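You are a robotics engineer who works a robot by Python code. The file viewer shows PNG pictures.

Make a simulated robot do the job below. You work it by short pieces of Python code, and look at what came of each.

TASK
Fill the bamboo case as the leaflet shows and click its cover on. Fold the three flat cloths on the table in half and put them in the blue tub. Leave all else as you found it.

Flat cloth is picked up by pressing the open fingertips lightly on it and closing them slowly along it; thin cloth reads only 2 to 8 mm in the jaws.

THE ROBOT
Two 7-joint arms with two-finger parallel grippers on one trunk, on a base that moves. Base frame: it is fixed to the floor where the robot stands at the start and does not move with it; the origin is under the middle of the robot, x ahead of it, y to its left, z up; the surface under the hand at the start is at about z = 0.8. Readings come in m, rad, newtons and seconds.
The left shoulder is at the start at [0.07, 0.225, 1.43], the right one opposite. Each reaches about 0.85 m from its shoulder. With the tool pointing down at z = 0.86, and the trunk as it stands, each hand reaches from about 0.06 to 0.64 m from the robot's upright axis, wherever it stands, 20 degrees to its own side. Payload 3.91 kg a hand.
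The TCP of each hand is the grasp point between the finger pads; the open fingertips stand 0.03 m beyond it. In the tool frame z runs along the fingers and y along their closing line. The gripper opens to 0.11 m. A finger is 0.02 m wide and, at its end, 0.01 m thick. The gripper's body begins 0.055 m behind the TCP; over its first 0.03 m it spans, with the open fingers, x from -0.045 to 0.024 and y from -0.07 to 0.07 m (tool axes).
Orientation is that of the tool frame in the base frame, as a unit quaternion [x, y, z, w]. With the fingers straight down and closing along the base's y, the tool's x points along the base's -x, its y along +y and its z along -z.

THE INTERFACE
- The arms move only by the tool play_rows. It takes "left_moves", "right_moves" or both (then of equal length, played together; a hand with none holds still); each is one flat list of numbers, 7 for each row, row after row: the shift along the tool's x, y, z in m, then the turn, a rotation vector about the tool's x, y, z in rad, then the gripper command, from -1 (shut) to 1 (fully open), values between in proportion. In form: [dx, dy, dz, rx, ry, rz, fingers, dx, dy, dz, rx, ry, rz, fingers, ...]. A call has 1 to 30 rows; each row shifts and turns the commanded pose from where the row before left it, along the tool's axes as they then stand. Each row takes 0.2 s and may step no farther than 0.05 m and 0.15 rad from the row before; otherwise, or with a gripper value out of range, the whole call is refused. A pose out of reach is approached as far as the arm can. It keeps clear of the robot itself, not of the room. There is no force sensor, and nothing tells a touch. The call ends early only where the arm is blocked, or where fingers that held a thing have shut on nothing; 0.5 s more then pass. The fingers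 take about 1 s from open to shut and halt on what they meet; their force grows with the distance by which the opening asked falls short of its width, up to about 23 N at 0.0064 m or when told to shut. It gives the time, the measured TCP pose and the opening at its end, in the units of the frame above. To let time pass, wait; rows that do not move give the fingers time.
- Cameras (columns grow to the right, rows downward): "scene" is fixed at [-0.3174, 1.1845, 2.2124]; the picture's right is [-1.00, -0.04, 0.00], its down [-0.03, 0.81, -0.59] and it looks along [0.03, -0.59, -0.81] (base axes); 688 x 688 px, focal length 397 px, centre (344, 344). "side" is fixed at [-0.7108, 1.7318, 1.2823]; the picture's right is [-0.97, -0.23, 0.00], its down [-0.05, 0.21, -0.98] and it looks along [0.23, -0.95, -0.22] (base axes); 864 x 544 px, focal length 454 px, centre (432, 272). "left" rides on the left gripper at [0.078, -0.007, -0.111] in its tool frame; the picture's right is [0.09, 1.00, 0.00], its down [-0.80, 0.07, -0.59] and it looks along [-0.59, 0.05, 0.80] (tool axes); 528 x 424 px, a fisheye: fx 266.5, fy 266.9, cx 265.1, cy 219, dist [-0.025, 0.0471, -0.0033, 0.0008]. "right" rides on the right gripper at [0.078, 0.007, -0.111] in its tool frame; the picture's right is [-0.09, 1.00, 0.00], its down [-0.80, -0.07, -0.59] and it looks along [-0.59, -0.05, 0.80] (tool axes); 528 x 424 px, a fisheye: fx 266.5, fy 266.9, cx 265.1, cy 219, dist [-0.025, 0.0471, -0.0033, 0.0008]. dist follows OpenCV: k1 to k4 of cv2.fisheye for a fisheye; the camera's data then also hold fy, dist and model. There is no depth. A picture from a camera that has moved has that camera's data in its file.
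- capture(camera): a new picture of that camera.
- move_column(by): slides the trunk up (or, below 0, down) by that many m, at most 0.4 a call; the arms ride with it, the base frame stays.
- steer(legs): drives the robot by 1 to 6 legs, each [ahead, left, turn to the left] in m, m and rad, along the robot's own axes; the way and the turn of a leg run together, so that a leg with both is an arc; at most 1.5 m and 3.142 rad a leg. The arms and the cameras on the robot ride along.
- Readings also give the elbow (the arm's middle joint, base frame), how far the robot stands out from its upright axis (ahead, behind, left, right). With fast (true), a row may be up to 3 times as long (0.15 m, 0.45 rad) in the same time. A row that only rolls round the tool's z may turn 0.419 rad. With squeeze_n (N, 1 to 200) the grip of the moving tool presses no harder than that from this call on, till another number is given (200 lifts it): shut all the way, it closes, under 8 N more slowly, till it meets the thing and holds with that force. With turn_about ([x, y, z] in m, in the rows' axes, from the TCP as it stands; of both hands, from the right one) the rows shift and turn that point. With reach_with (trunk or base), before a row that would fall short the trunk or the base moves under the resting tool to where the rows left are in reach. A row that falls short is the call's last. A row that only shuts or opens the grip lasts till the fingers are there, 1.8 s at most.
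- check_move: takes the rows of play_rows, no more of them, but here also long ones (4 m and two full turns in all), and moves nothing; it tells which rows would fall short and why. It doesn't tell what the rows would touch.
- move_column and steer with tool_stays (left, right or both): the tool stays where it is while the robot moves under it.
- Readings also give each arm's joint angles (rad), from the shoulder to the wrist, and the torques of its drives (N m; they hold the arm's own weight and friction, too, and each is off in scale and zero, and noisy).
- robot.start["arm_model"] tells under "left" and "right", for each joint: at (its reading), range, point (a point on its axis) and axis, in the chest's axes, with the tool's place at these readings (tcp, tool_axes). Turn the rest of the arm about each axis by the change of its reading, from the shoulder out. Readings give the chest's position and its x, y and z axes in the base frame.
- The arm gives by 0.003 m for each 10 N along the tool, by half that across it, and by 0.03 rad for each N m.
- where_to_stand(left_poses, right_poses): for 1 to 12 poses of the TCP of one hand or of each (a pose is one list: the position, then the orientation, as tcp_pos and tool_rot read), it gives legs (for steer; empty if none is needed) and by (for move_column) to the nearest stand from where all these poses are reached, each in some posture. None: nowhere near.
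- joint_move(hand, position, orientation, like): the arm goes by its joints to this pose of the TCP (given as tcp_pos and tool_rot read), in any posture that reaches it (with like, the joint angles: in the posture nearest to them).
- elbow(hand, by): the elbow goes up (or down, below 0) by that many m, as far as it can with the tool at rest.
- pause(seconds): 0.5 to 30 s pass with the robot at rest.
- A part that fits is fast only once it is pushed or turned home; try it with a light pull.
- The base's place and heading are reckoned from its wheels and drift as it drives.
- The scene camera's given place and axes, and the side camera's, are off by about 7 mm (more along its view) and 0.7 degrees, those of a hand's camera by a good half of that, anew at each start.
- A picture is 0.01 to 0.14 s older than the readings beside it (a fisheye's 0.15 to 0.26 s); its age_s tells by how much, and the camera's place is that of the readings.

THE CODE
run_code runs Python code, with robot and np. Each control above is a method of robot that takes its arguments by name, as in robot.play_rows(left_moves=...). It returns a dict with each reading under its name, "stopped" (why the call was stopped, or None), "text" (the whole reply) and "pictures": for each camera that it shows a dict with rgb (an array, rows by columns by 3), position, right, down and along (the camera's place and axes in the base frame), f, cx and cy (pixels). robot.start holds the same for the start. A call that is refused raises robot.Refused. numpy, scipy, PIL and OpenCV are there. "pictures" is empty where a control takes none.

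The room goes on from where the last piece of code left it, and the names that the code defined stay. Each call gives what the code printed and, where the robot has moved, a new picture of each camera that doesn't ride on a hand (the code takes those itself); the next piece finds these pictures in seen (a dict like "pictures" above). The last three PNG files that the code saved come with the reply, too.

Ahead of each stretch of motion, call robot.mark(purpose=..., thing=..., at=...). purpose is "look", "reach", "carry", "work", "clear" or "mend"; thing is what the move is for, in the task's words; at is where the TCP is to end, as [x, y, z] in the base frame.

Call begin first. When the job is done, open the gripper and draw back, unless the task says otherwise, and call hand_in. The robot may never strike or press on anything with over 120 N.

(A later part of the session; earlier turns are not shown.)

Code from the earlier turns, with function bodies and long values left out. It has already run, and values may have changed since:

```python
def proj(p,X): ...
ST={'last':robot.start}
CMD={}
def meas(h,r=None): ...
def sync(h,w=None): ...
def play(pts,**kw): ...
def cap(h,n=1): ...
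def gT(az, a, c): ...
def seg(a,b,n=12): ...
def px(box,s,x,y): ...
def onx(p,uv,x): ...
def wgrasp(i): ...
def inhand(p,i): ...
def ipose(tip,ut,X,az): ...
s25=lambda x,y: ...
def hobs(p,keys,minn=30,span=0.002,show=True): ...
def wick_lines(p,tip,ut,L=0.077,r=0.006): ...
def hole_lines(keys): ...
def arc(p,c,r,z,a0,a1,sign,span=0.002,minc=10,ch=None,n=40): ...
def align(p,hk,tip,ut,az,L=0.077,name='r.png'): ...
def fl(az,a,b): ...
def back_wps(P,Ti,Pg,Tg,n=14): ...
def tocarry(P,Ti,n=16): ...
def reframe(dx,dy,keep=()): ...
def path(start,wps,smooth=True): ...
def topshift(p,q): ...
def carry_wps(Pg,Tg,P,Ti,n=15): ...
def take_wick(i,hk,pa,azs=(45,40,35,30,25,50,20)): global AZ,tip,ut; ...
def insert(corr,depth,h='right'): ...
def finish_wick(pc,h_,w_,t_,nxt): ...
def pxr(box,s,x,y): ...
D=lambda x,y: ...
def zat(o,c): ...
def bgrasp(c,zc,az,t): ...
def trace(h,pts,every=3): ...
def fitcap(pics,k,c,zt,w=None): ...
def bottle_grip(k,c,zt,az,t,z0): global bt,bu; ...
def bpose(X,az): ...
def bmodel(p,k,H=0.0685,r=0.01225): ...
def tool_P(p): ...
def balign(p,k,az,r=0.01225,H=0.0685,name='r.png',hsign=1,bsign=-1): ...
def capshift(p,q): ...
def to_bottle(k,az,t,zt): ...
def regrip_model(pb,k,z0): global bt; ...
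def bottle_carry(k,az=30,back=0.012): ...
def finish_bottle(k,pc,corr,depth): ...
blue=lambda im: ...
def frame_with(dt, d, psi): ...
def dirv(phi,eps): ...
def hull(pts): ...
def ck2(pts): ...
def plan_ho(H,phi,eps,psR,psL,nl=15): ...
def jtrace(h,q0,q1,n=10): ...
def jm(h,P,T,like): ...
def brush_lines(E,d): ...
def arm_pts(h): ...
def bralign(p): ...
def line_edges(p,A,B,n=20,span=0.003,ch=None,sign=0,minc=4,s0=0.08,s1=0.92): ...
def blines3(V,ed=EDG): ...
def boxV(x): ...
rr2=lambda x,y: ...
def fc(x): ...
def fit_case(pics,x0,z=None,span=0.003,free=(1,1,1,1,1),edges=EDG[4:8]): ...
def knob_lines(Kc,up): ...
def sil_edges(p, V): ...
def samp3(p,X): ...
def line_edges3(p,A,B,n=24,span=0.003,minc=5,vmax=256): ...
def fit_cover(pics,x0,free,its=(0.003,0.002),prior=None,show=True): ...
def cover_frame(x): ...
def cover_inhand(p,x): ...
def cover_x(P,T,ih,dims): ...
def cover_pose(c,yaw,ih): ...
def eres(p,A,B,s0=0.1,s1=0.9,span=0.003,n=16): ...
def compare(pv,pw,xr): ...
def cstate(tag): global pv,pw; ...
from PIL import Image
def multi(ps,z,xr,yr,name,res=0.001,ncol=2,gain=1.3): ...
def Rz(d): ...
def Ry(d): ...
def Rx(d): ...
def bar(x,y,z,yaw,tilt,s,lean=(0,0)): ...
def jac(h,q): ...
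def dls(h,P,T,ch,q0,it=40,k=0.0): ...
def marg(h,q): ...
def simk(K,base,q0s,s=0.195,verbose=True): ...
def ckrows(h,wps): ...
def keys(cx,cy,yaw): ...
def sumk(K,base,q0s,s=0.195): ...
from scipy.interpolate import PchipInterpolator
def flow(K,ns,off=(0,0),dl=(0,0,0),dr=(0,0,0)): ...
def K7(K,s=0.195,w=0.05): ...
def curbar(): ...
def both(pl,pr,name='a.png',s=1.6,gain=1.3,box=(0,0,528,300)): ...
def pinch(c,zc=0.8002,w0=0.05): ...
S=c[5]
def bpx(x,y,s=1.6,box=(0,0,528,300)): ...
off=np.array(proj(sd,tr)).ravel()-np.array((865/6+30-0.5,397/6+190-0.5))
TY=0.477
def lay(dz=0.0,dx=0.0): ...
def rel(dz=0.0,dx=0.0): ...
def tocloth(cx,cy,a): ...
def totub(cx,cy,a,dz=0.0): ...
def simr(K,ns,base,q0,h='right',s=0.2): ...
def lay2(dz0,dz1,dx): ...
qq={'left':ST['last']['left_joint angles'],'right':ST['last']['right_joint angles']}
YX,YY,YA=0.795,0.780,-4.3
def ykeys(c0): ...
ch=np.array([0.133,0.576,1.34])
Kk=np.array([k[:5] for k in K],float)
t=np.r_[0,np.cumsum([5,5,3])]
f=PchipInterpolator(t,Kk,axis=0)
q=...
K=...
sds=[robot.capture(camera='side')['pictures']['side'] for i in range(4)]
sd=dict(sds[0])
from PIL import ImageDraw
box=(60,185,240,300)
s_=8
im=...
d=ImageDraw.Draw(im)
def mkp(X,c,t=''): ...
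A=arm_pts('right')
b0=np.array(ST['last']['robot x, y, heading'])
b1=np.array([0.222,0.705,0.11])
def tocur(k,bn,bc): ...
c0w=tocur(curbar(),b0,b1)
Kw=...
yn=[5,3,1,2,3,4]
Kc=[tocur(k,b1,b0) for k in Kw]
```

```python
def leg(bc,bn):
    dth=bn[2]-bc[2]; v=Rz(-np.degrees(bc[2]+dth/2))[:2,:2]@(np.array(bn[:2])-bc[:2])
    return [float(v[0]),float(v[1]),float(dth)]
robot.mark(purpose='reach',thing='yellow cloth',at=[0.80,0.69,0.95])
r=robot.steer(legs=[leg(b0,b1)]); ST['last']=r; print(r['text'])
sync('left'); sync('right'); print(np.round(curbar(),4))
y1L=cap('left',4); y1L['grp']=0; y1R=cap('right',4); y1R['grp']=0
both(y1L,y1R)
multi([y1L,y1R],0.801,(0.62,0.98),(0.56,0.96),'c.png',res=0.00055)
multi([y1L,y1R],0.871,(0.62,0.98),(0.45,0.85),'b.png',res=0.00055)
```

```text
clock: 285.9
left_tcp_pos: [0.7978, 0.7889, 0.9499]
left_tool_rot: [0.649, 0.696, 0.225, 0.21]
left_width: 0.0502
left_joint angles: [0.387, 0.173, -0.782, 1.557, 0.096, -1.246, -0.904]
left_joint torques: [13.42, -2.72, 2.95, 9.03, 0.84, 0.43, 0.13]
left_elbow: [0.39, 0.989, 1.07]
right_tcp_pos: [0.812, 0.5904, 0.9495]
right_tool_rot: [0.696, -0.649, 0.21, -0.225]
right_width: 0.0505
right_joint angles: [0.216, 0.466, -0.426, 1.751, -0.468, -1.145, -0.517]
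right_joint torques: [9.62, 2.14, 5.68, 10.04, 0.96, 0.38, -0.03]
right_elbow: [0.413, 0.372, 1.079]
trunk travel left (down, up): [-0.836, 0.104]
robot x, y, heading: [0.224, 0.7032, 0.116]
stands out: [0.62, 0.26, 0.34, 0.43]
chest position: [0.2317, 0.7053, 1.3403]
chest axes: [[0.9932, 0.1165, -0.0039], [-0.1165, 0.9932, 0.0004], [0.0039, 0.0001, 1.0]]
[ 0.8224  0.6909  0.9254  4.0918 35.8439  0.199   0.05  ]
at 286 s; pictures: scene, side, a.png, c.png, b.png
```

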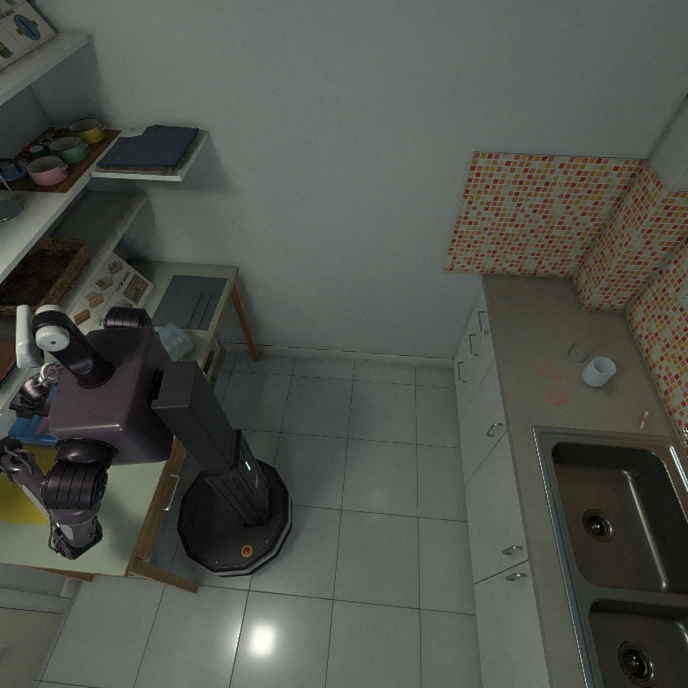

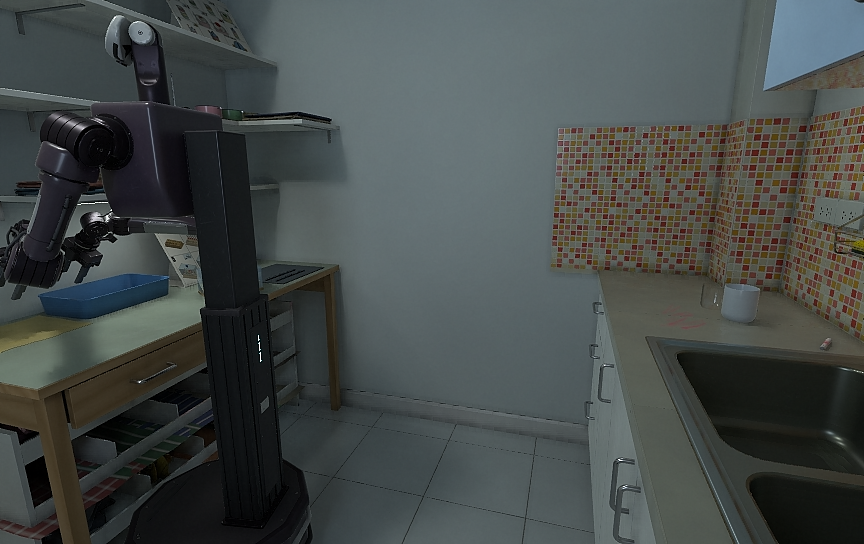

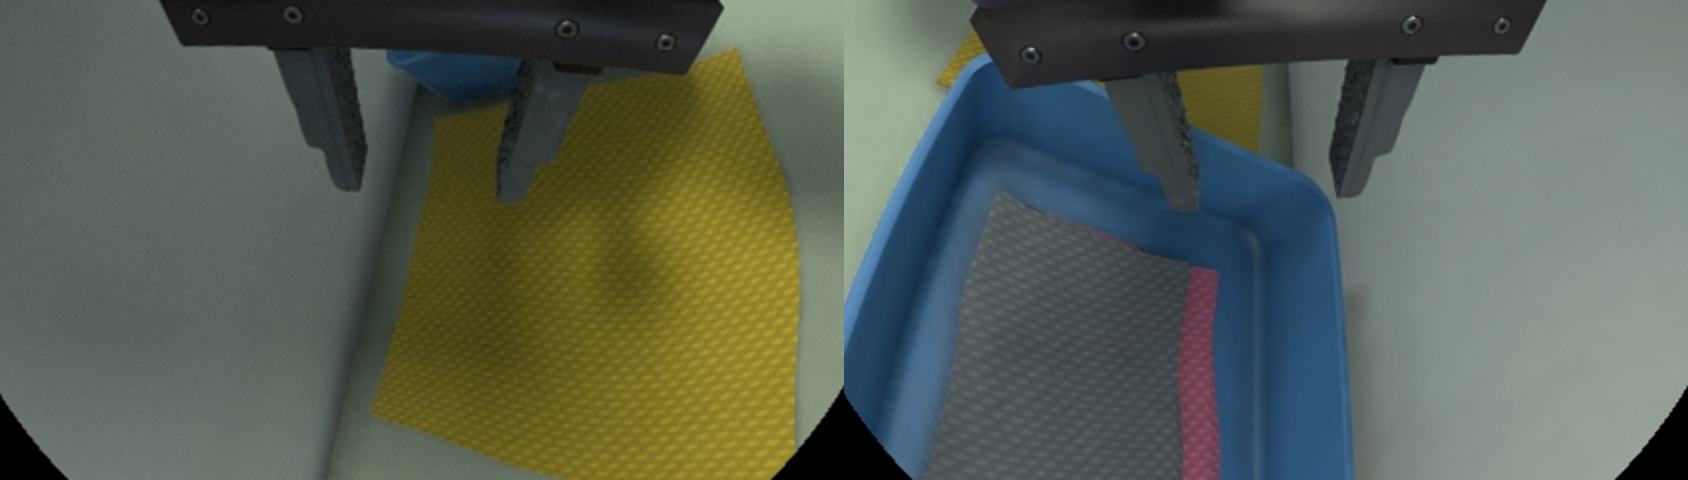

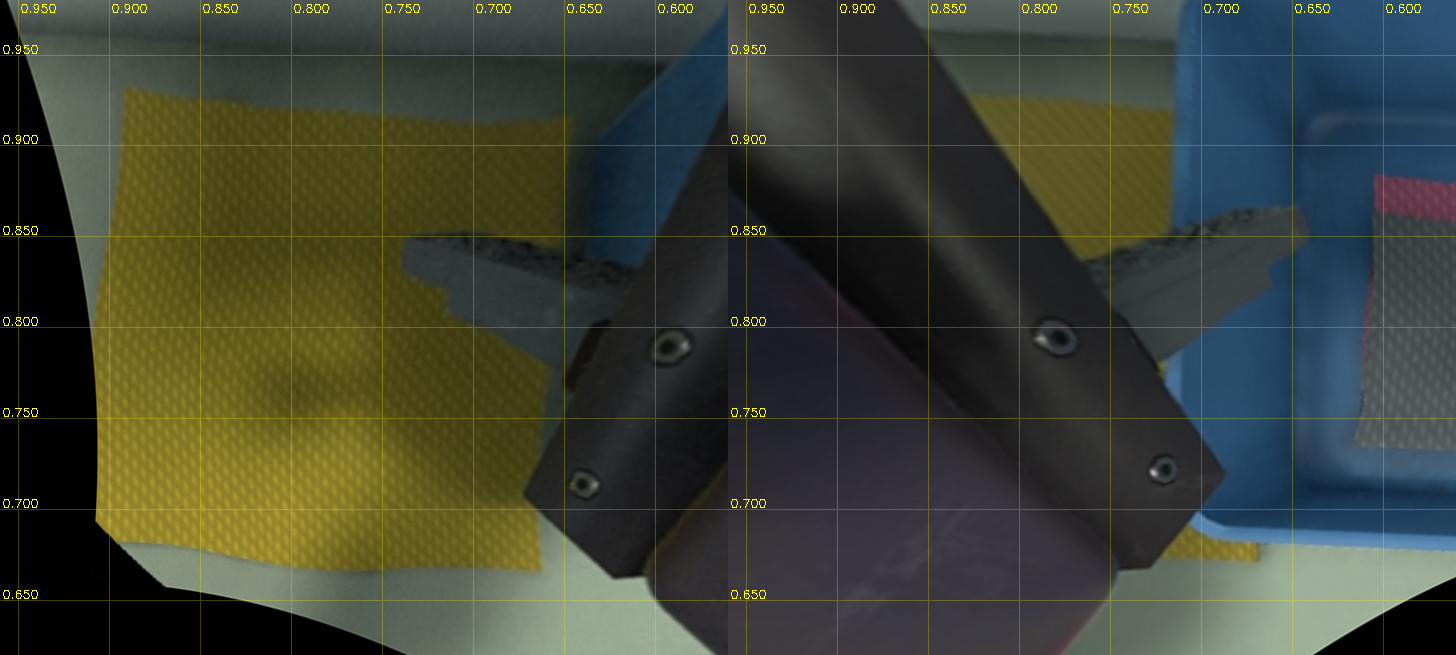

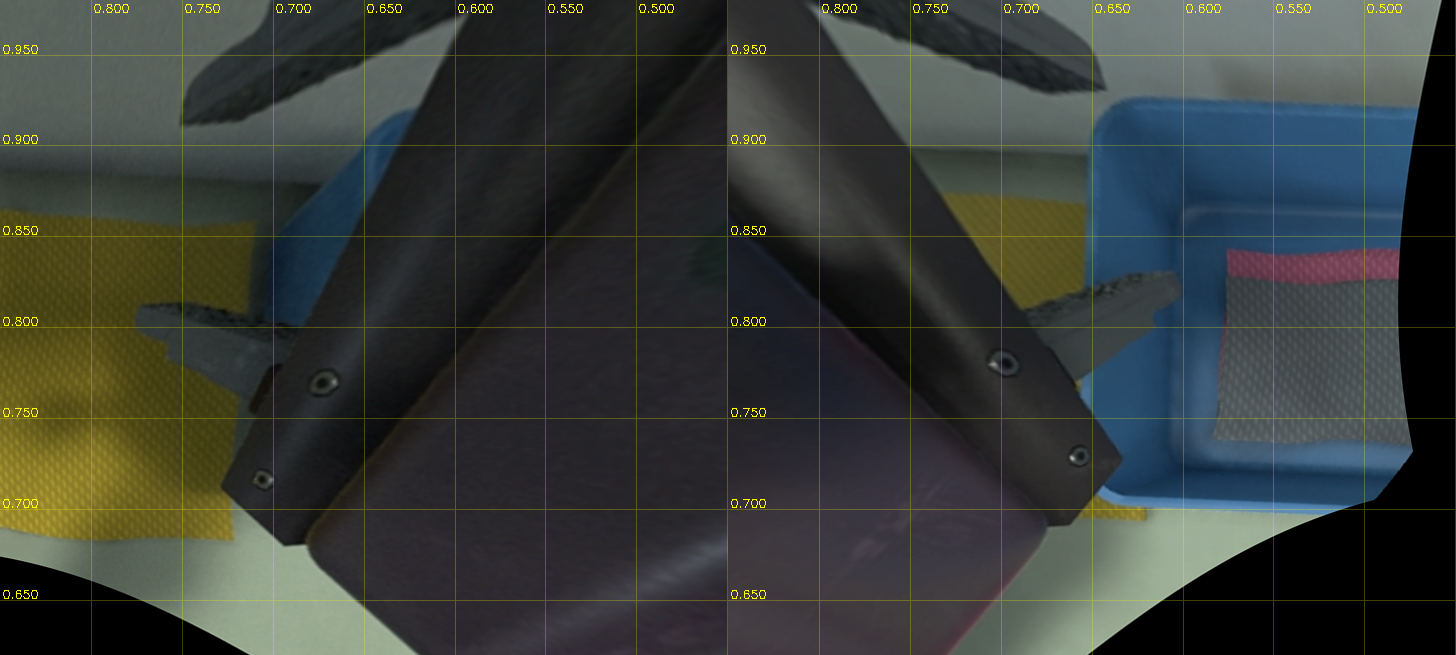

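```python
YX,YY,YA=0.8025,0.7825,-4.6; S=0.198
pts=flow([curbar(),(0.814,0.765,0.905,-2,27,S,0.05),(0.805,YY,0.86,YA,9,S,0.05),(YX,YY,0.825,YA,0,S,0.05)],[4,3,3])
t=ck2(pts); print(t)
if 'every' in t:
    robot.mark(purpose='reach',thing='yellow cloth',at=[YX,YY,0.855])
    r=play(pts)
    y2L=cap('left',4); y2L['grp']=0; y2R=cap('right',4); y2R['grp']=0
    both(y2L,y2R)
    multi([y2L,y2R],0.801,(0.63,0.97),(0.60,0.97),'c.png',res=0.0005,gain=1.4)
```

```text
every row is in reach
t 289.0 stopped None chest [0.2326 0.7059 1.3403] base [0.2239, 0.7031, 0.116]
  left [0.8112 0.8804 0.8547] err mm [ 0.8 -0.8 -0.3] rot err deg [ 0.16 -0.01 -0.02] w 0.0502 
    q [ 0.609 -0.077 -0.187  0.852 -0.365 -1.452 -1.21 ] el [0.459, 0.932, 1.107] tau [18.62, -2.77, -0.17, 8.85, 0.29, 0.06, 0.16]
  right [0.7951 0.6838 0.8551] err mm [ 0.5 -0.   0.1] rot err deg [-0.09 -0.24 -0.02] w 0.0505 
    q [ 0.475 -0.075 -0.213  1.051 -0.51  -1.515 -0.642] el [0.472, 0.534, 1.084] tau [12.62, -2.04, -0.04, 10.57, -0.01, 0.01, -0.01]
at 289 s; pictures: scene, side, a.png, c.png
```

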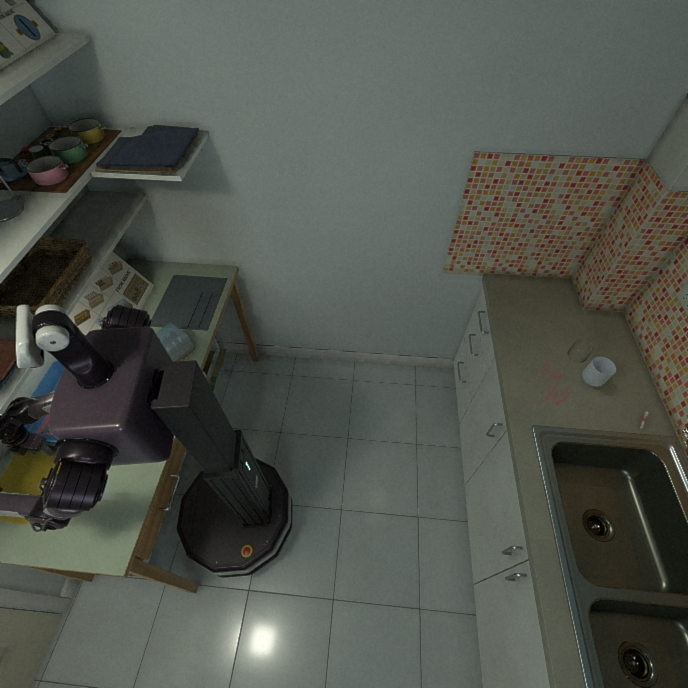

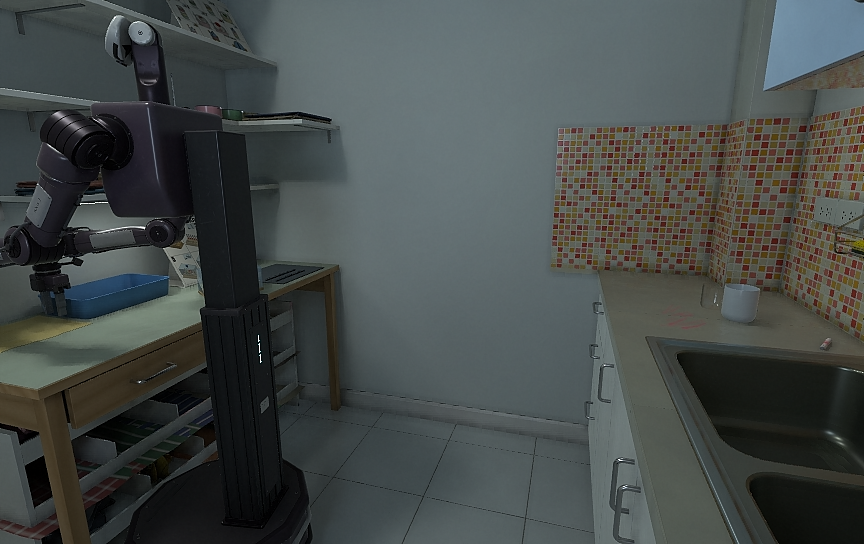

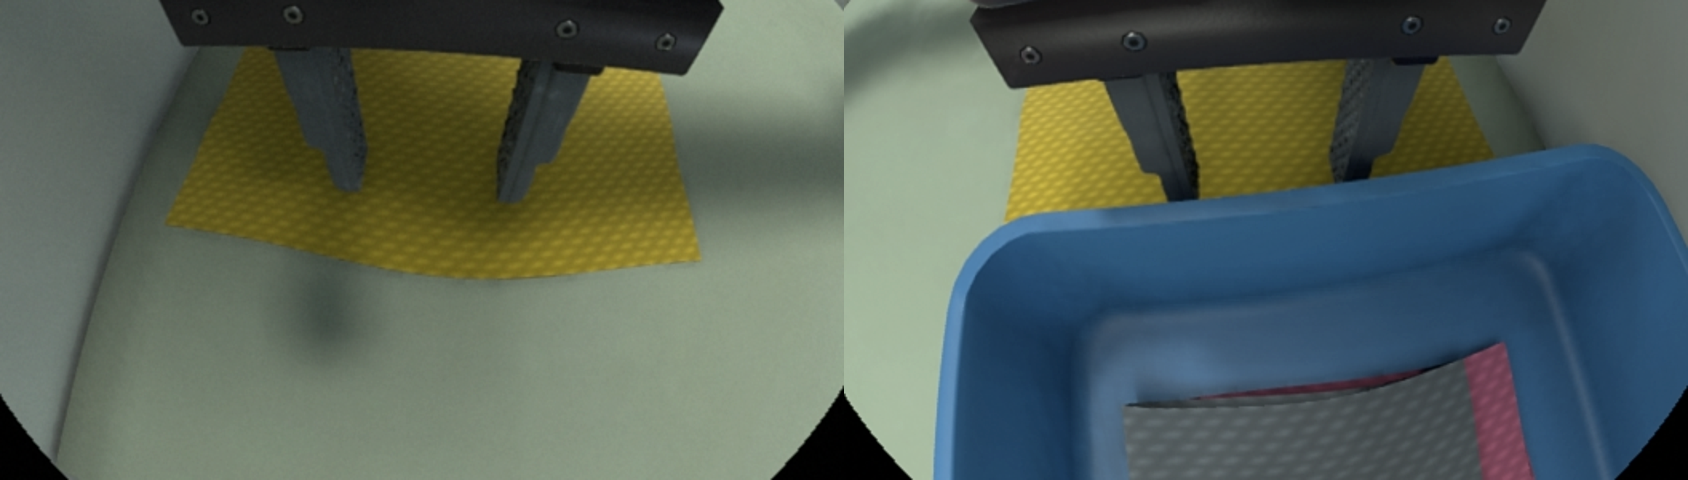

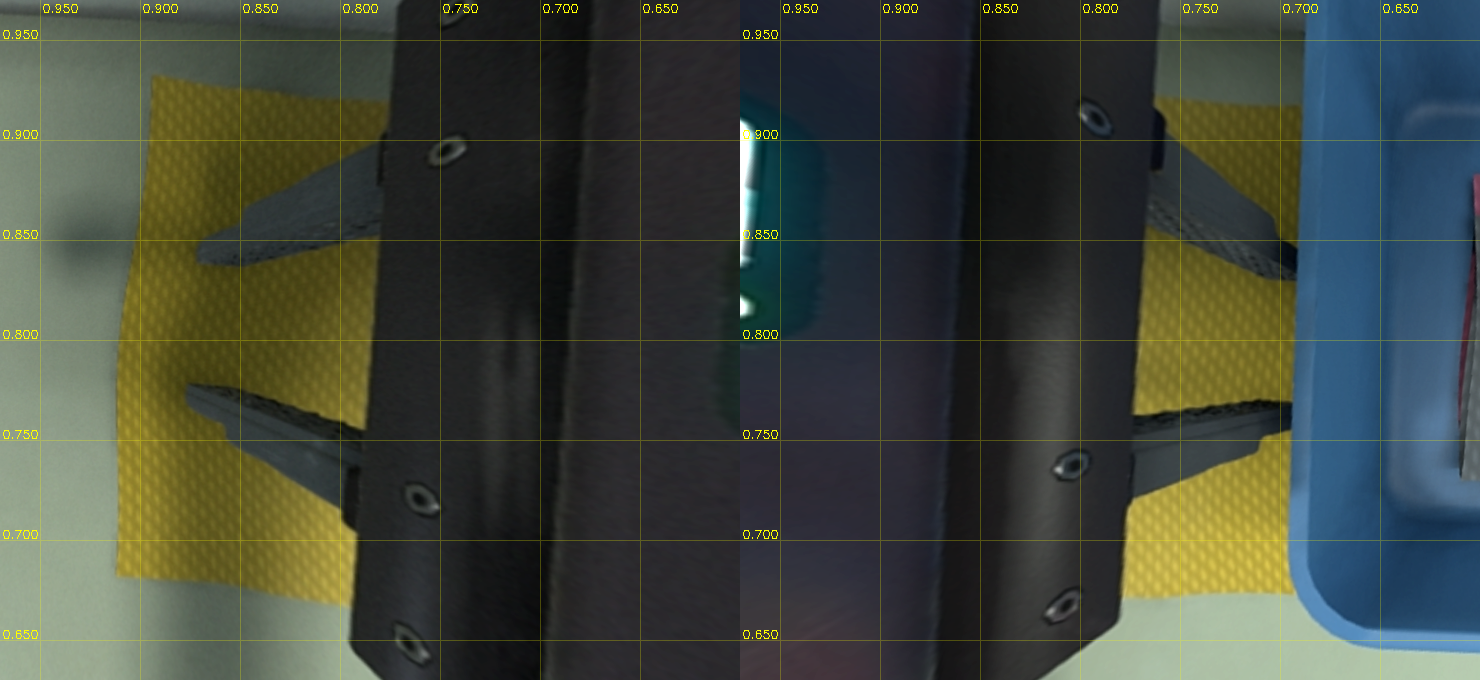

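```python
YX,YY,YA=0.8021,0.7835,-4.3; S=0.199
pts=flow([curbar(),(YX,YY,0.806,YA,0,S,0.05),(YX,YY,0.8001,YA,0,S,0.05)],[2,2])
t=ck2(pts); print(t)
if 'every' in t:
    robot.mark(purpose='reach',thing='yellow cloth',at=[YX,YY,0.83])
    r=play(pts)
    ez=[meas(h)[0][2]-CMD[h][0][2] for h in ('left','right')]; print(ez)
    if min(ez)>0.0006 and max(ez)<0.0032:
        robot.mark(purpose='work',thing='yellow cloth',at=[YX,YY,0.83])
        r=play(pinch(curbar(),zc=0.8001+max(0,min(ez)-0.0015)))
    y4L=cap('left',2); y4L['grp']=0; y4R=cap('right',2); y4R['grp']=0
    both(y4L,y4R)
```

```text
every row is in reach
t 290.1 stopped None chest [0.2311 0.7055 1.3405] base [0.2239, 0.7031, 0.116]
  left [0.81   0.8823 0.8315] err mm [ 0.4 -0.4  1.4] rot err deg [ 0.16 -0.01  0.09] w 0.0502 
    q [ 0.634 -0.07  -0.213  0.75  -0.339 -1.368 -1.213] el [0.464, 0.934, 1.111] tau [18.0, -2.38, -0.02, 7.86, 0.41, 0.62, 0.06]
  right [0.7951 0.6842 0.8318] err mm [ 0.5 -0.1  1.7] rot err deg [-0.1  -0.4  -0.32] w 0.0502 
    q [ 0.496 -0.059 -0.255  0.96  -0.482 -1.429 -0.644] el [0.478, 0.5309, 1.087] tau [11.86, -1.88, -0.39, 8.31, -0.08, -0.15, -0.1]
[np.float64(0.0013999999999999568), np.float64(0.0016999999999999238)]
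t 293.8 stopped None chest [0.2316 0.7057 1.3403] base [0.2239, 0.7031, 0.116]
  left [0.8108 0.882  0.8314] err mm [ 1.2 -0.7  1.3] rot err deg [-0.17 -0.32  0.09] w 0.0024 
    q [ 0.63  -0.07  -0.211  0.756 -0.342 -1.365 -1.213] el [0.463, 0.934, 1.11] tau [15.86, -2.05, 0.1, 7.25, 0.1, -0.07, 0.13]
  right [0.7954 0.6847 0.8316] err mm [0.8 0.4 1.5] rot err deg [ 0.07 -0.25 -0.16] w 0.0024 
    q [ 0.497 -0.061 -0.251  0.958 -0.485 -1.431 -0.648] el [0.478, 0.5309, 1.087] tau [11.88, -1.79, 0.01, 8.41, -0.03, 0.16, -0.08]
at 294 s; pictures: scene, side, a.png
```

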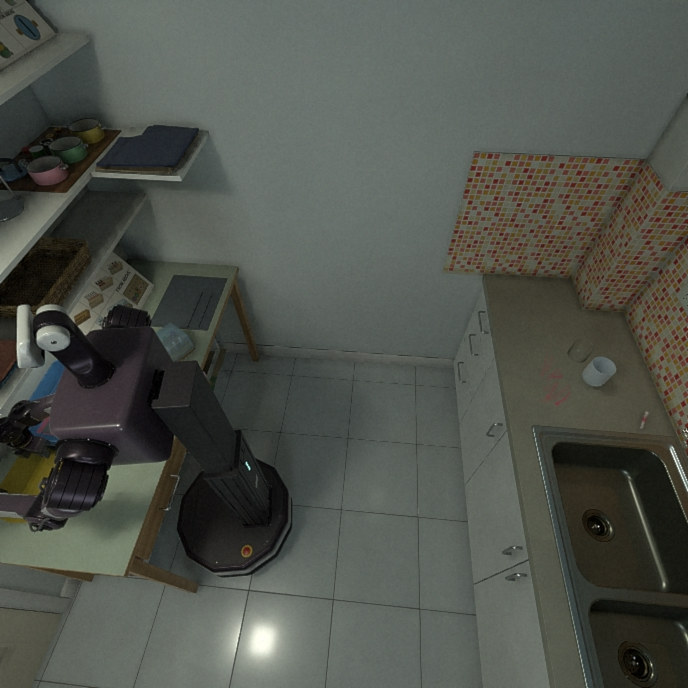

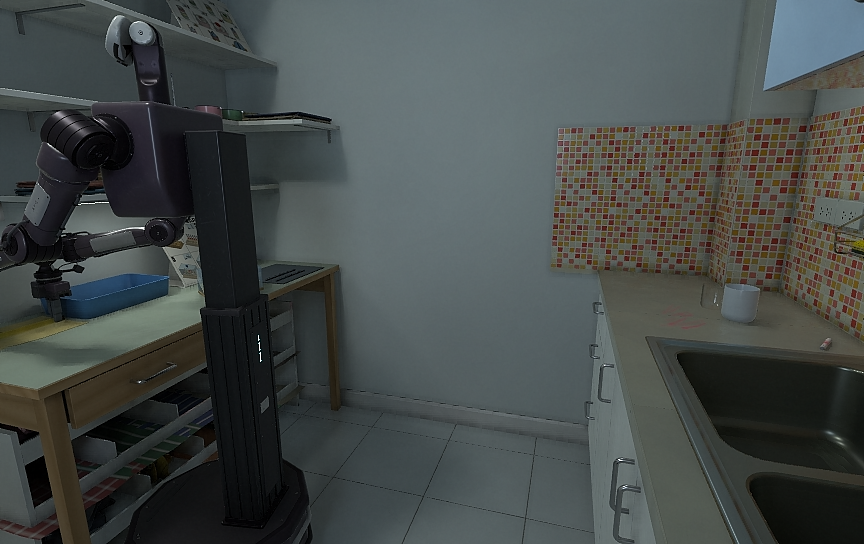

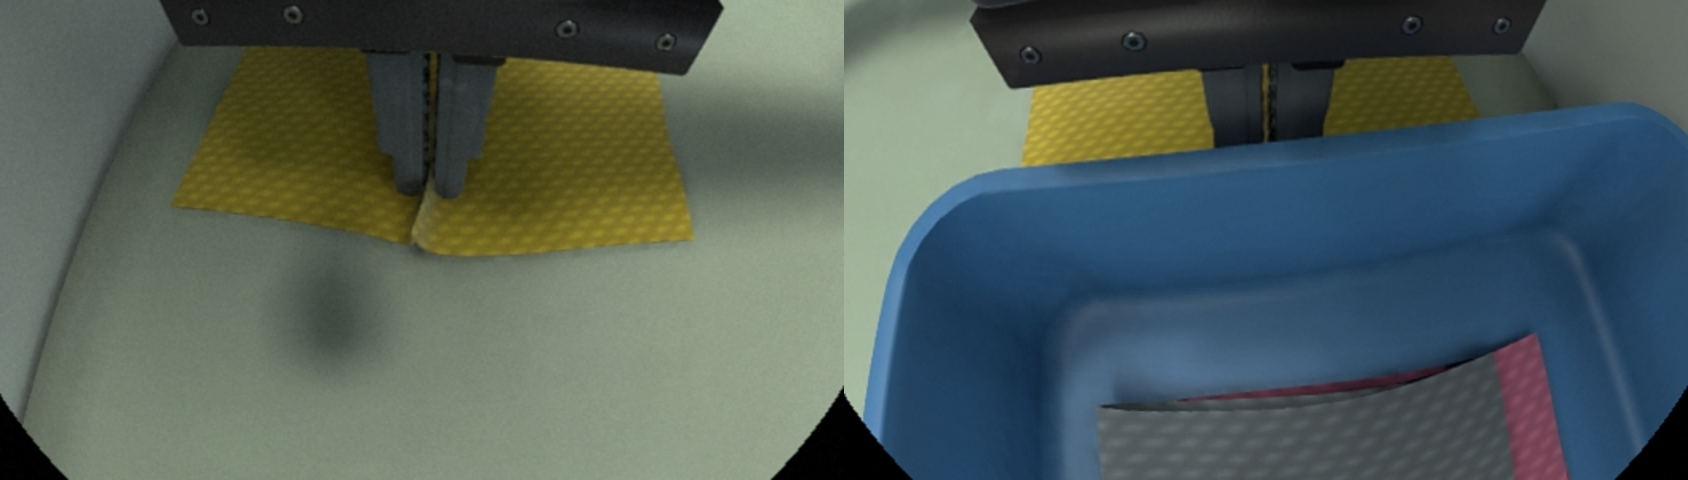

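```python
pts=flow([curbar(),(YX,YY+0.002,0.845,YA,7,S,0),(YX+0.006,YY+0.007,0.905,YA,31,S,0),(0.82,YY,0.991,-2.5,58,S,0)],[4,4,6])
t=ck2(pts); print(t)
if 'every' in t:
    robot.mark(purpose='work',thing='yellow cloth',at=[0.795,YY,1.005])
    r=play(pts)
    y5L=cap('left',2); y5L['grp']=0; y5R=cap('right',2); y5R['grp']=0
    both(y5L,y5R)
    print(np.round(arm_pts('right'),3))
```

```text
every row is in reach
t 297.7 stopped None chest [0.2313 0.7056 1.3399] base [0.2239, 0.7031, 0.116]
  left [0.7992 0.8835 1.0066] err mm [ 0.3 -0.5 -0.3] rot err deg [0.03 0.16 0.11] w 0.0024 
    q [ 0.126  0.365 -0.534  1.84   0.134 -0.84  -1.157] el [0.311, 1.04, 1.061] tau [11.65, 0.55, 4.16, 8.76, 1.02, 0.81, 0.09]
  right [0.7906 0.6852 1.0065] err mm [ 0.4 -0.  -0.4] rot err deg [ 0.03 -0.06  0.11] w 0.0024 
    q [ 1.002  0.635 -1.682  1.845  0.286 -1.339 -0.094] el [0.552, 0.354, 1.202] tau [12.04, 0.53, 9.36, 4.35, 1.42, 0.04, -0.02]
[[0.315 0.557 1.34 ]
 [0.323 0.488 1.34 ]
 [0.39  0.442 1.301]
 [0.552 0.352 1.201]
 [0.605 0.618 1.112]
 [0.626 0.69  1.109]
 [0.673 0.688 1.08 ]]
at 298 s; pictures: scene, side, a.png
```

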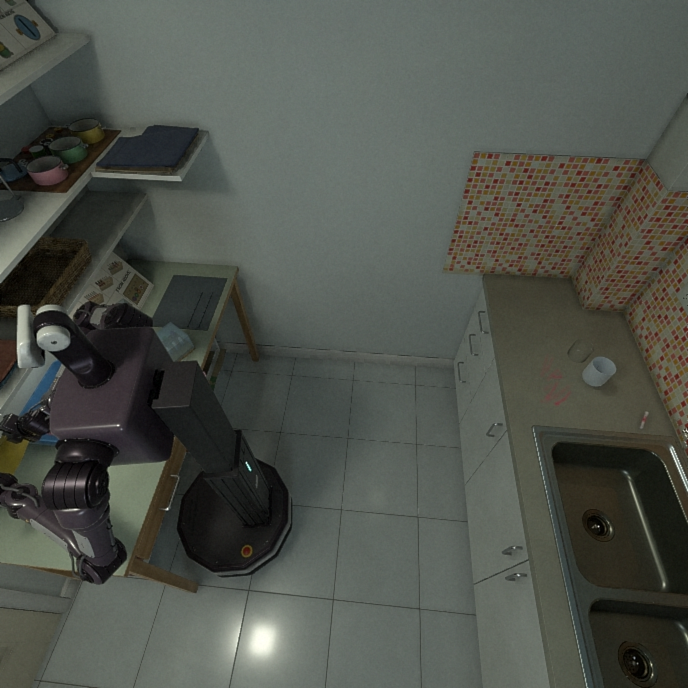

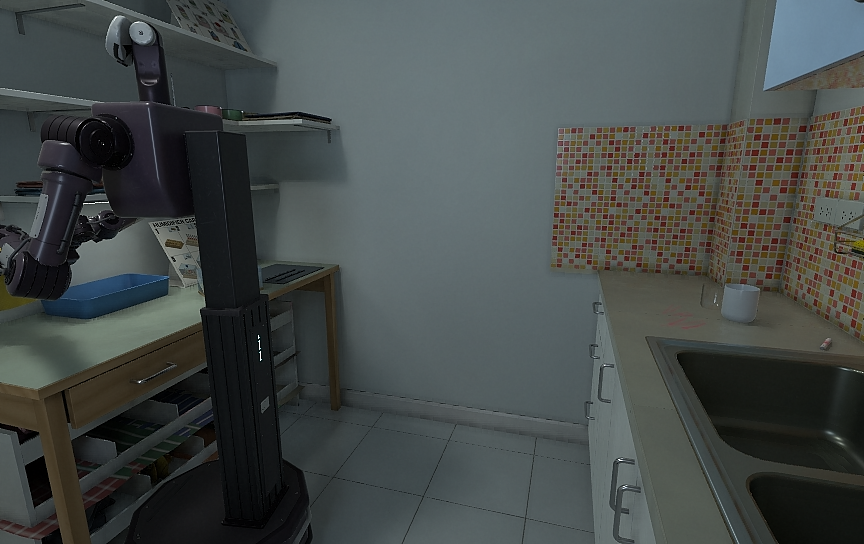

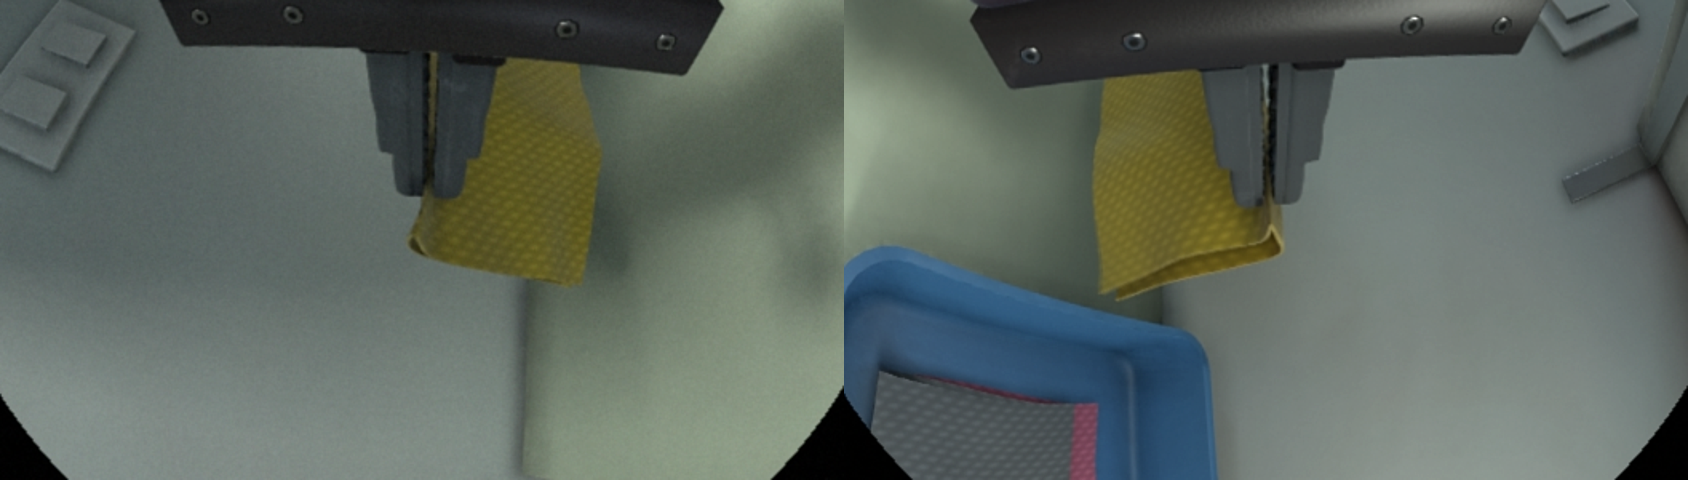

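```python
b0=np.array(ST['last']['robot x, y, heading']); b2=np.array([0.155,0.475,0.035])
print(np.round(tocur(curbar(),b0,b2),3))
robot.mark(purpose='carry',thing='yellow cloth',at=[0.73,0.505,1.005])
r=robot.steer(legs=[leg(b0,b2)]); ST['last']=r; print(r['text'])
b2=np.array(r['robot x, y, heading'])
old={h:list(CMD[h]) for h in CMD}
sync('left'); sync('right'); CMD['left'][2]=0.0; CMD['right'][2]=0.0
print(np.round(curbar(),4))
y6L=cap('left',2); y6L['grp']=0; y6R=cap('right',2); y6R['grp']=0
both(y6L,y6R)
multi([y6L,y6R],0.871,(0.62,0.96),(0.26,0.70),'c.png',res=0.0006)
multi([y6L,y6R],0.811,(0.62,0.96),(0.26,0.70),'b.png',res=0.0006)
```

```text
[ 0.756  0.507  0.991 -7.141 58.     0.199  0.   ]
clock: 300.4
left_tcp_pos: [0.7442, 0.5988, 1.0065]
left_tool_rot: [0.656, 0.58, 0.32, 0.362]
left_width: 0.0024
left_joint angles: [0.126, 0.365, -0.534, 1.84, 0.134, -0.84, -1.157]
left_joint torques: [12.04, 0.81, 4.68, 8.8, 1.03, 0.89, 0.12]
left_elbow: [0.27, 0.795, 1.061]
right_tcp_pos: [0.7195, 0.4014, 1.0065]
right_tool_rot: [-0.579, 0.655, -0.363, 0.322]
right_width: 0.0024
right_joint angles: [1.002, 0.637, -1.682, 1.847, 0.286, -1.337, -0.094]
right_joint torques: [11.23, 0.82, 9.97, 4.22, 1.27, -0.08, -0.13]
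right_elbow: [0.454, 0.091, 1.202]
trunk travel left (down, up): [-0.835, 0.105]
robot x, y, heading: [0.1599, 0.4694, 0.032]
stands out: [0.62, 0.26, 0.4, 0.45]
chest position: [0.1637, 0.4679, 1.3399]
chest axes: [[0.9994, 0.0347, -0.0036], [-0.0347, 0.9994, 0.0003], [0.0036, -0.0002, 1.0]]
[ 0.7571  0.497   0.9906 -7.1093 57.7783  0.1989  0.    ]
at 301 s; pictures: scene, side, a.png, c.png, b.png
```

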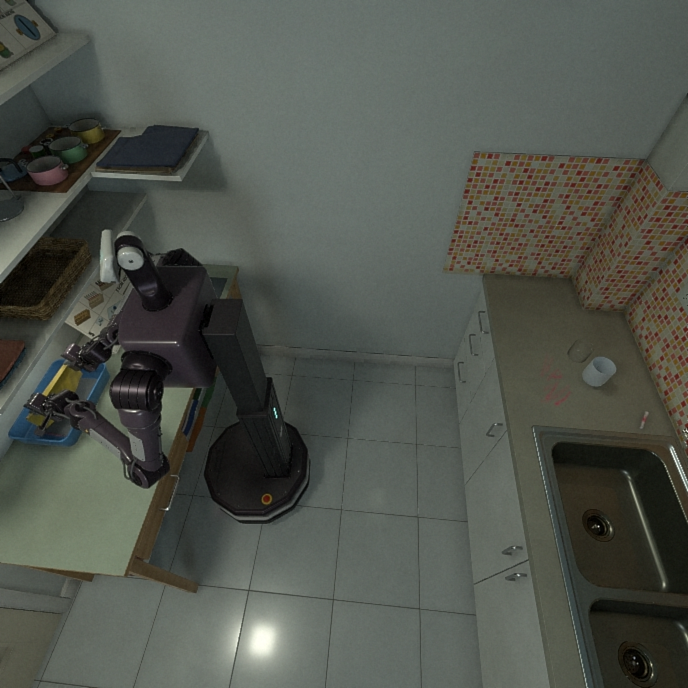

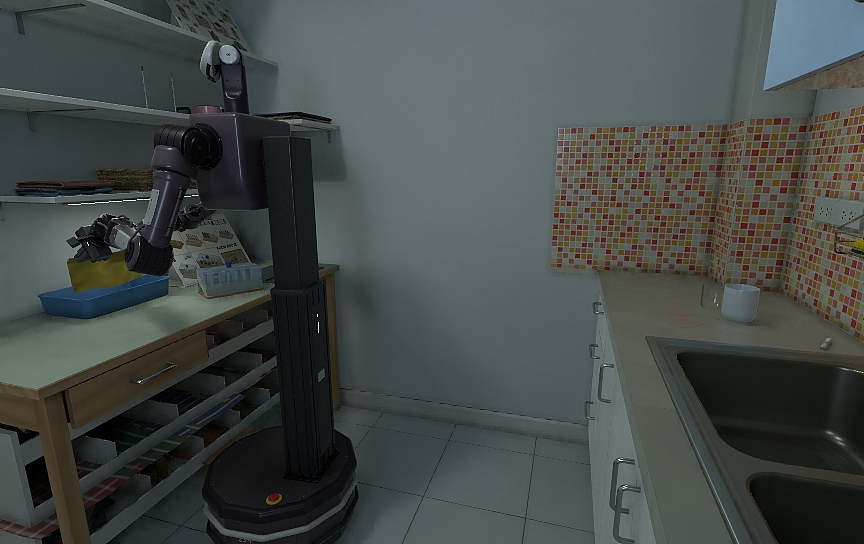

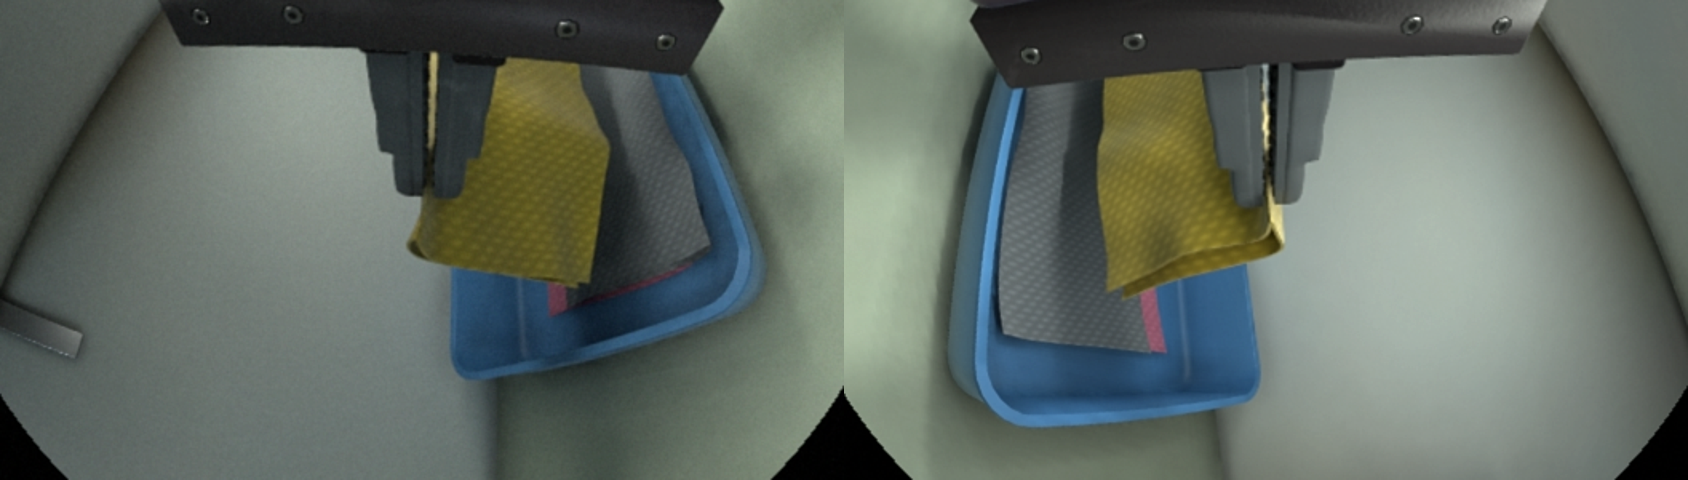

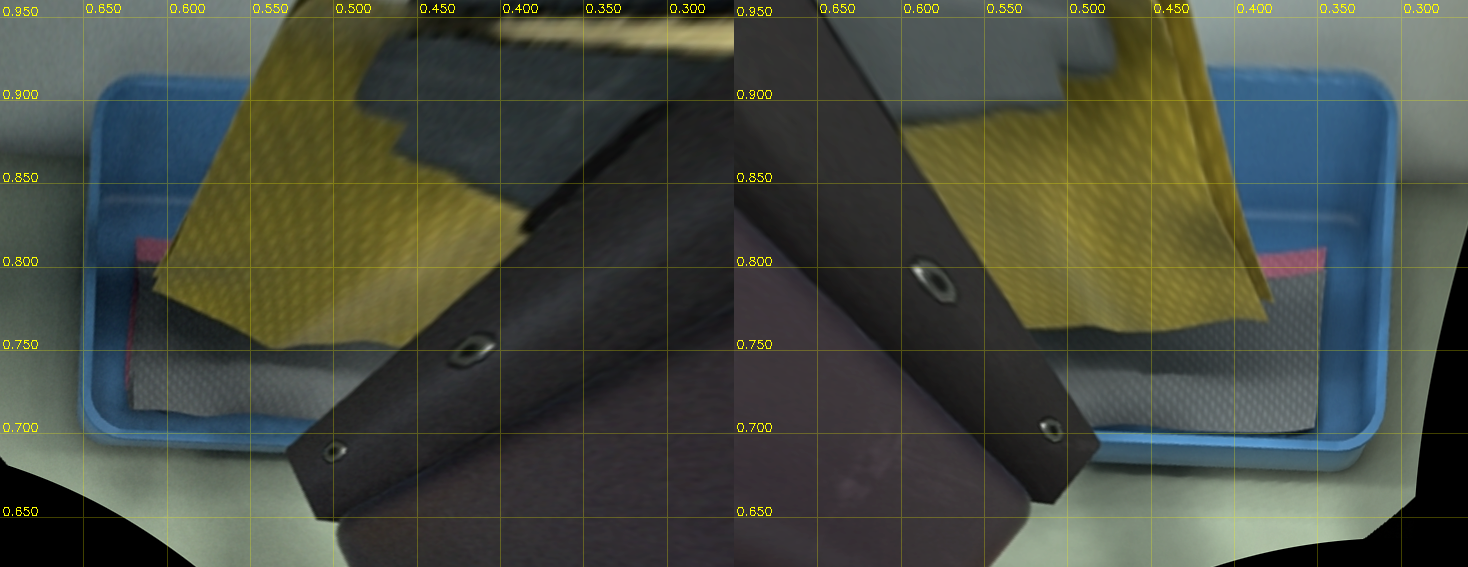

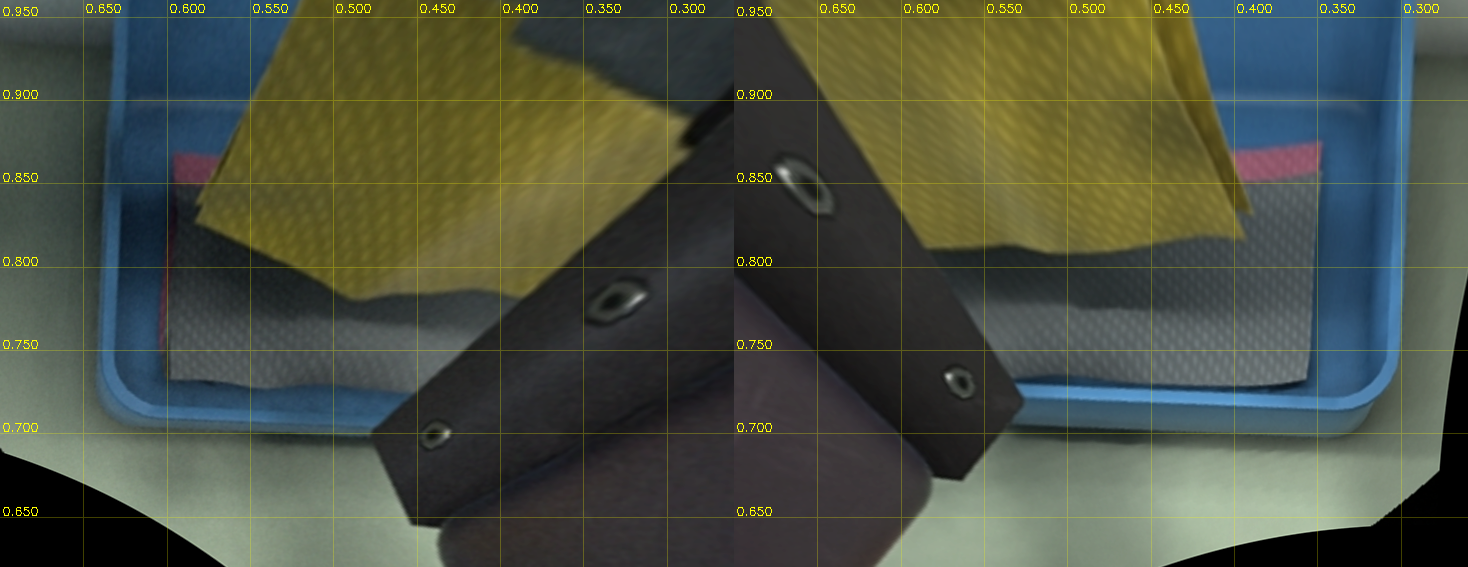

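```python
TY=0.476; dx=-0.004
qq={'left':ST['last']['left_joint angles'],'right':ST['last']['right_joint angles']}
L=lay2(0.008,0.012,dx)
K=[curbar(),(0.82,TY+0.002,0.968,-3,54,S,0),(0.866+dx,TY-0.002,0.932,-2,46,S,0),(0.866+dx,TY-0.002,0.927,-2,46,S,0)]+L[:-1]+[(0.751,TY+0.001,0.832,-2,13,S,0)]
ns=[3,5,3,2,2,2,2,2,3]
Kc=[tocur(k,b2,np.array([b2[0],b2[1],0.0])) for k in K]
for h in ('right','left'): simr(Kc,ns,(b2[0],b2[1],1.34),qq[h],h=h)
print(ck2(flow(K,ns)))
```

```text
[ 0.76  0.48  0.99 -8.94 57.78] e0.000 q [ 0.97  0.64 -1.64  1.83  0.26 -1.32 -0.1 ] el [0.44 0.08 1.2 ] j5 [0.53 0.34 1.11] j6 [0.56 0.41 1.11]
[ 0.82  0.46  0.97 -4.83 54.  ] e0.000 q [ 0.81  0.6  -1.3   1.61 -0.03 -1.06 -0.15] el [0.42 0.09 1.17] j5 [0.59 0.31 1.11] j6 [0.63 0.37 1.1 ]
[ 0.86  0.45  0.93 -3.83 46.  ] e0.000 q [ 0.8   0.46 -1.11  1.31 -0.3  -0.93 -0.15] el [0.43 0.13 1.15] j5 [0.65 0.31 1.11] j6 [0.7  0.36 1.08]
[ 0.86  0.45  0.93 -3.83 46.  ] e0.000 q [ 0.8   0.45 -1.12  1.3  -0.29 -0.92 -0.15] el [0.43 0.13 1.15] j5 [0.65 0.31 1.11] j6 [0.7  0.36 1.08]
[ 0.86  0.45  0.91 -3.83 44.  ] e0.000 q [ 0.78  0.44 -1.11  1.27 -0.31 -0.9  -0.14] el [0.43 0.13 1.15] j5 [0.66 0.31 1.1 ] j6 [0.7  0.36 1.07]
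[ 0.83  0.45  0.9  -3.83 39.  ] e0.000 q [ 0.73  0.43 -1.03  1.3  -0.43 -0.95 -0.11] el [0.42 0.13 1.14] j5 [0.65 0.3  1.1 ] j6 [0.69 0.36 1.07]
[ 0.81  0.46  0.88 -3.83 33.  ] e0.000 q [ 0.68  0.41 -0.94  1.3  -0.58 -0.99 -0.07] el [0.42 0.14 1.13] j5 [0.65 0.3  1.1 ] j6 [0.68 0.36 1.06]
[ 0.78  0.46  0.86 -3.83 27.  ] e0.000 q [ 0.65  0.37 -0.86  1.26 -0.71 -1.01 -0.04] el [0.41 0.15 1.12] j5 [0.65 0.3  1.09] j6 [0.68 0.36 1.06]
[ 0.77  0.46  0.84 -3.83 19.  ] e0.000 q [ 0.64  0.29 -0.76  1.14 -0.87 -1.03 -0.02] el [0.42 0.17 1.12] j5 [0.67 0.3  1.08] j6 [0.69 0.36 1.05]
[ 0.75  0.46  0.83 -3.83 13.  ] e0.000 q [ 0.65  0.23 -0.67  1.06 -1.01 -1.07  0.01] el [0.42 0.19 1.12] j5 [0.68 0.3  1.08] j6 [0.69 0.36 1.05]
[ 0.76  0.48  0.99 -8.94 57.78] e0.000 q [ 0.13  0.36 -0.53  1.82  0.13 -0.84 -1.15] el [0.28 0.79 1.06] j5 [0.52 0.64 1.09] j6 [0.59 0.61 1.11]
[ 0.82  0.46  0.97 -4.83 54.  ] e0.000 q [ 0.32  0.22 -0.59  1.54  0.19 -0.87 -1.17] el [0.34 0.75 1.07] j5 [0.58 0.6  1.08] j6 [0.65 0.57 1.1 ]
[ 0.86  0.45  0.93 -3.83 46.  ] e0.000 q [ 0.47  0.09 -0.52  1.24  0.07 -0.89 -1.15] el [0.38 0.71 1.08] j5 [0.64 0.59 1.08] j6 [0.71 0.56 1.08]
[ 0.86  0.45  0.93 -3.83 46.  ] e0.000 q [ 0.47  0.09 -0.52  1.23  0.07 -0.88 -1.15] el [0.38 0.71 1.08] j5 [0.64 0.59 1.08] j6 [0.71 0.56 1.08]
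[ 0.86  0.45  0.91 -3.83 44.  ] e0.000 q [ 0.47  0.08 -0.52  1.2   0.06 -0.88 -1.15] el [0.38 0.71 1.08] j5 [0.64 0.59 1.07] j6 [0.71 0.56 1.07]
[ 0.83  0.45  0.9  -3.83 39.  ] e0.000 q [ 0.43  0.08 -0.49  1.25  0.02 -0.97 -1.14] el [0.37 0.71 1.08] j5 [0.63 0.59 1.07] j6 [0.7  0.56 1.07]
[ 0.81  0.46  0.88 -3.83 33.  ] e0.000 q [ 0.4   0.06 -0.45  1.27 -0.03 -1.07 -1.15] el [0.36 0.7  1.07] j5 [0.63 0.59 1.06] j6 [0.69 0.56 1.06]
[ 0.78  0.46  0.86 -3.83 27.  ] e0.000 q [ 0.38  0.04 -0.42  1.25 -0.07 -1.14 -1.15] el [0.36 0.7  1.07] j5 [0.62 0.59 1.05] j6 [0.69 0.56 1.06]
[ 0.77  0.46  0.84 -3.83 19.  ] e0.000 q [ 0.4  -0.01 -0.36  1.17 -0.12 -1.23 -1.16] el [0.36 0.69 1.07] j5 [0.63 0.59 1.05] j6 [0.7  0.56 1.05]
[ 0.75  0.46  0.83 -3.83 13.  ] e0.000 q [ 0.42 -0.04 -0.31  1.14 -0.15 -1.33 -1.18] el [0.37 0.68 1.07] j5 [0.64 0.59 1.05] j6 [0.71 0.56 1.05]
every row is in reach
at 301 s; pictures: scene, side
```

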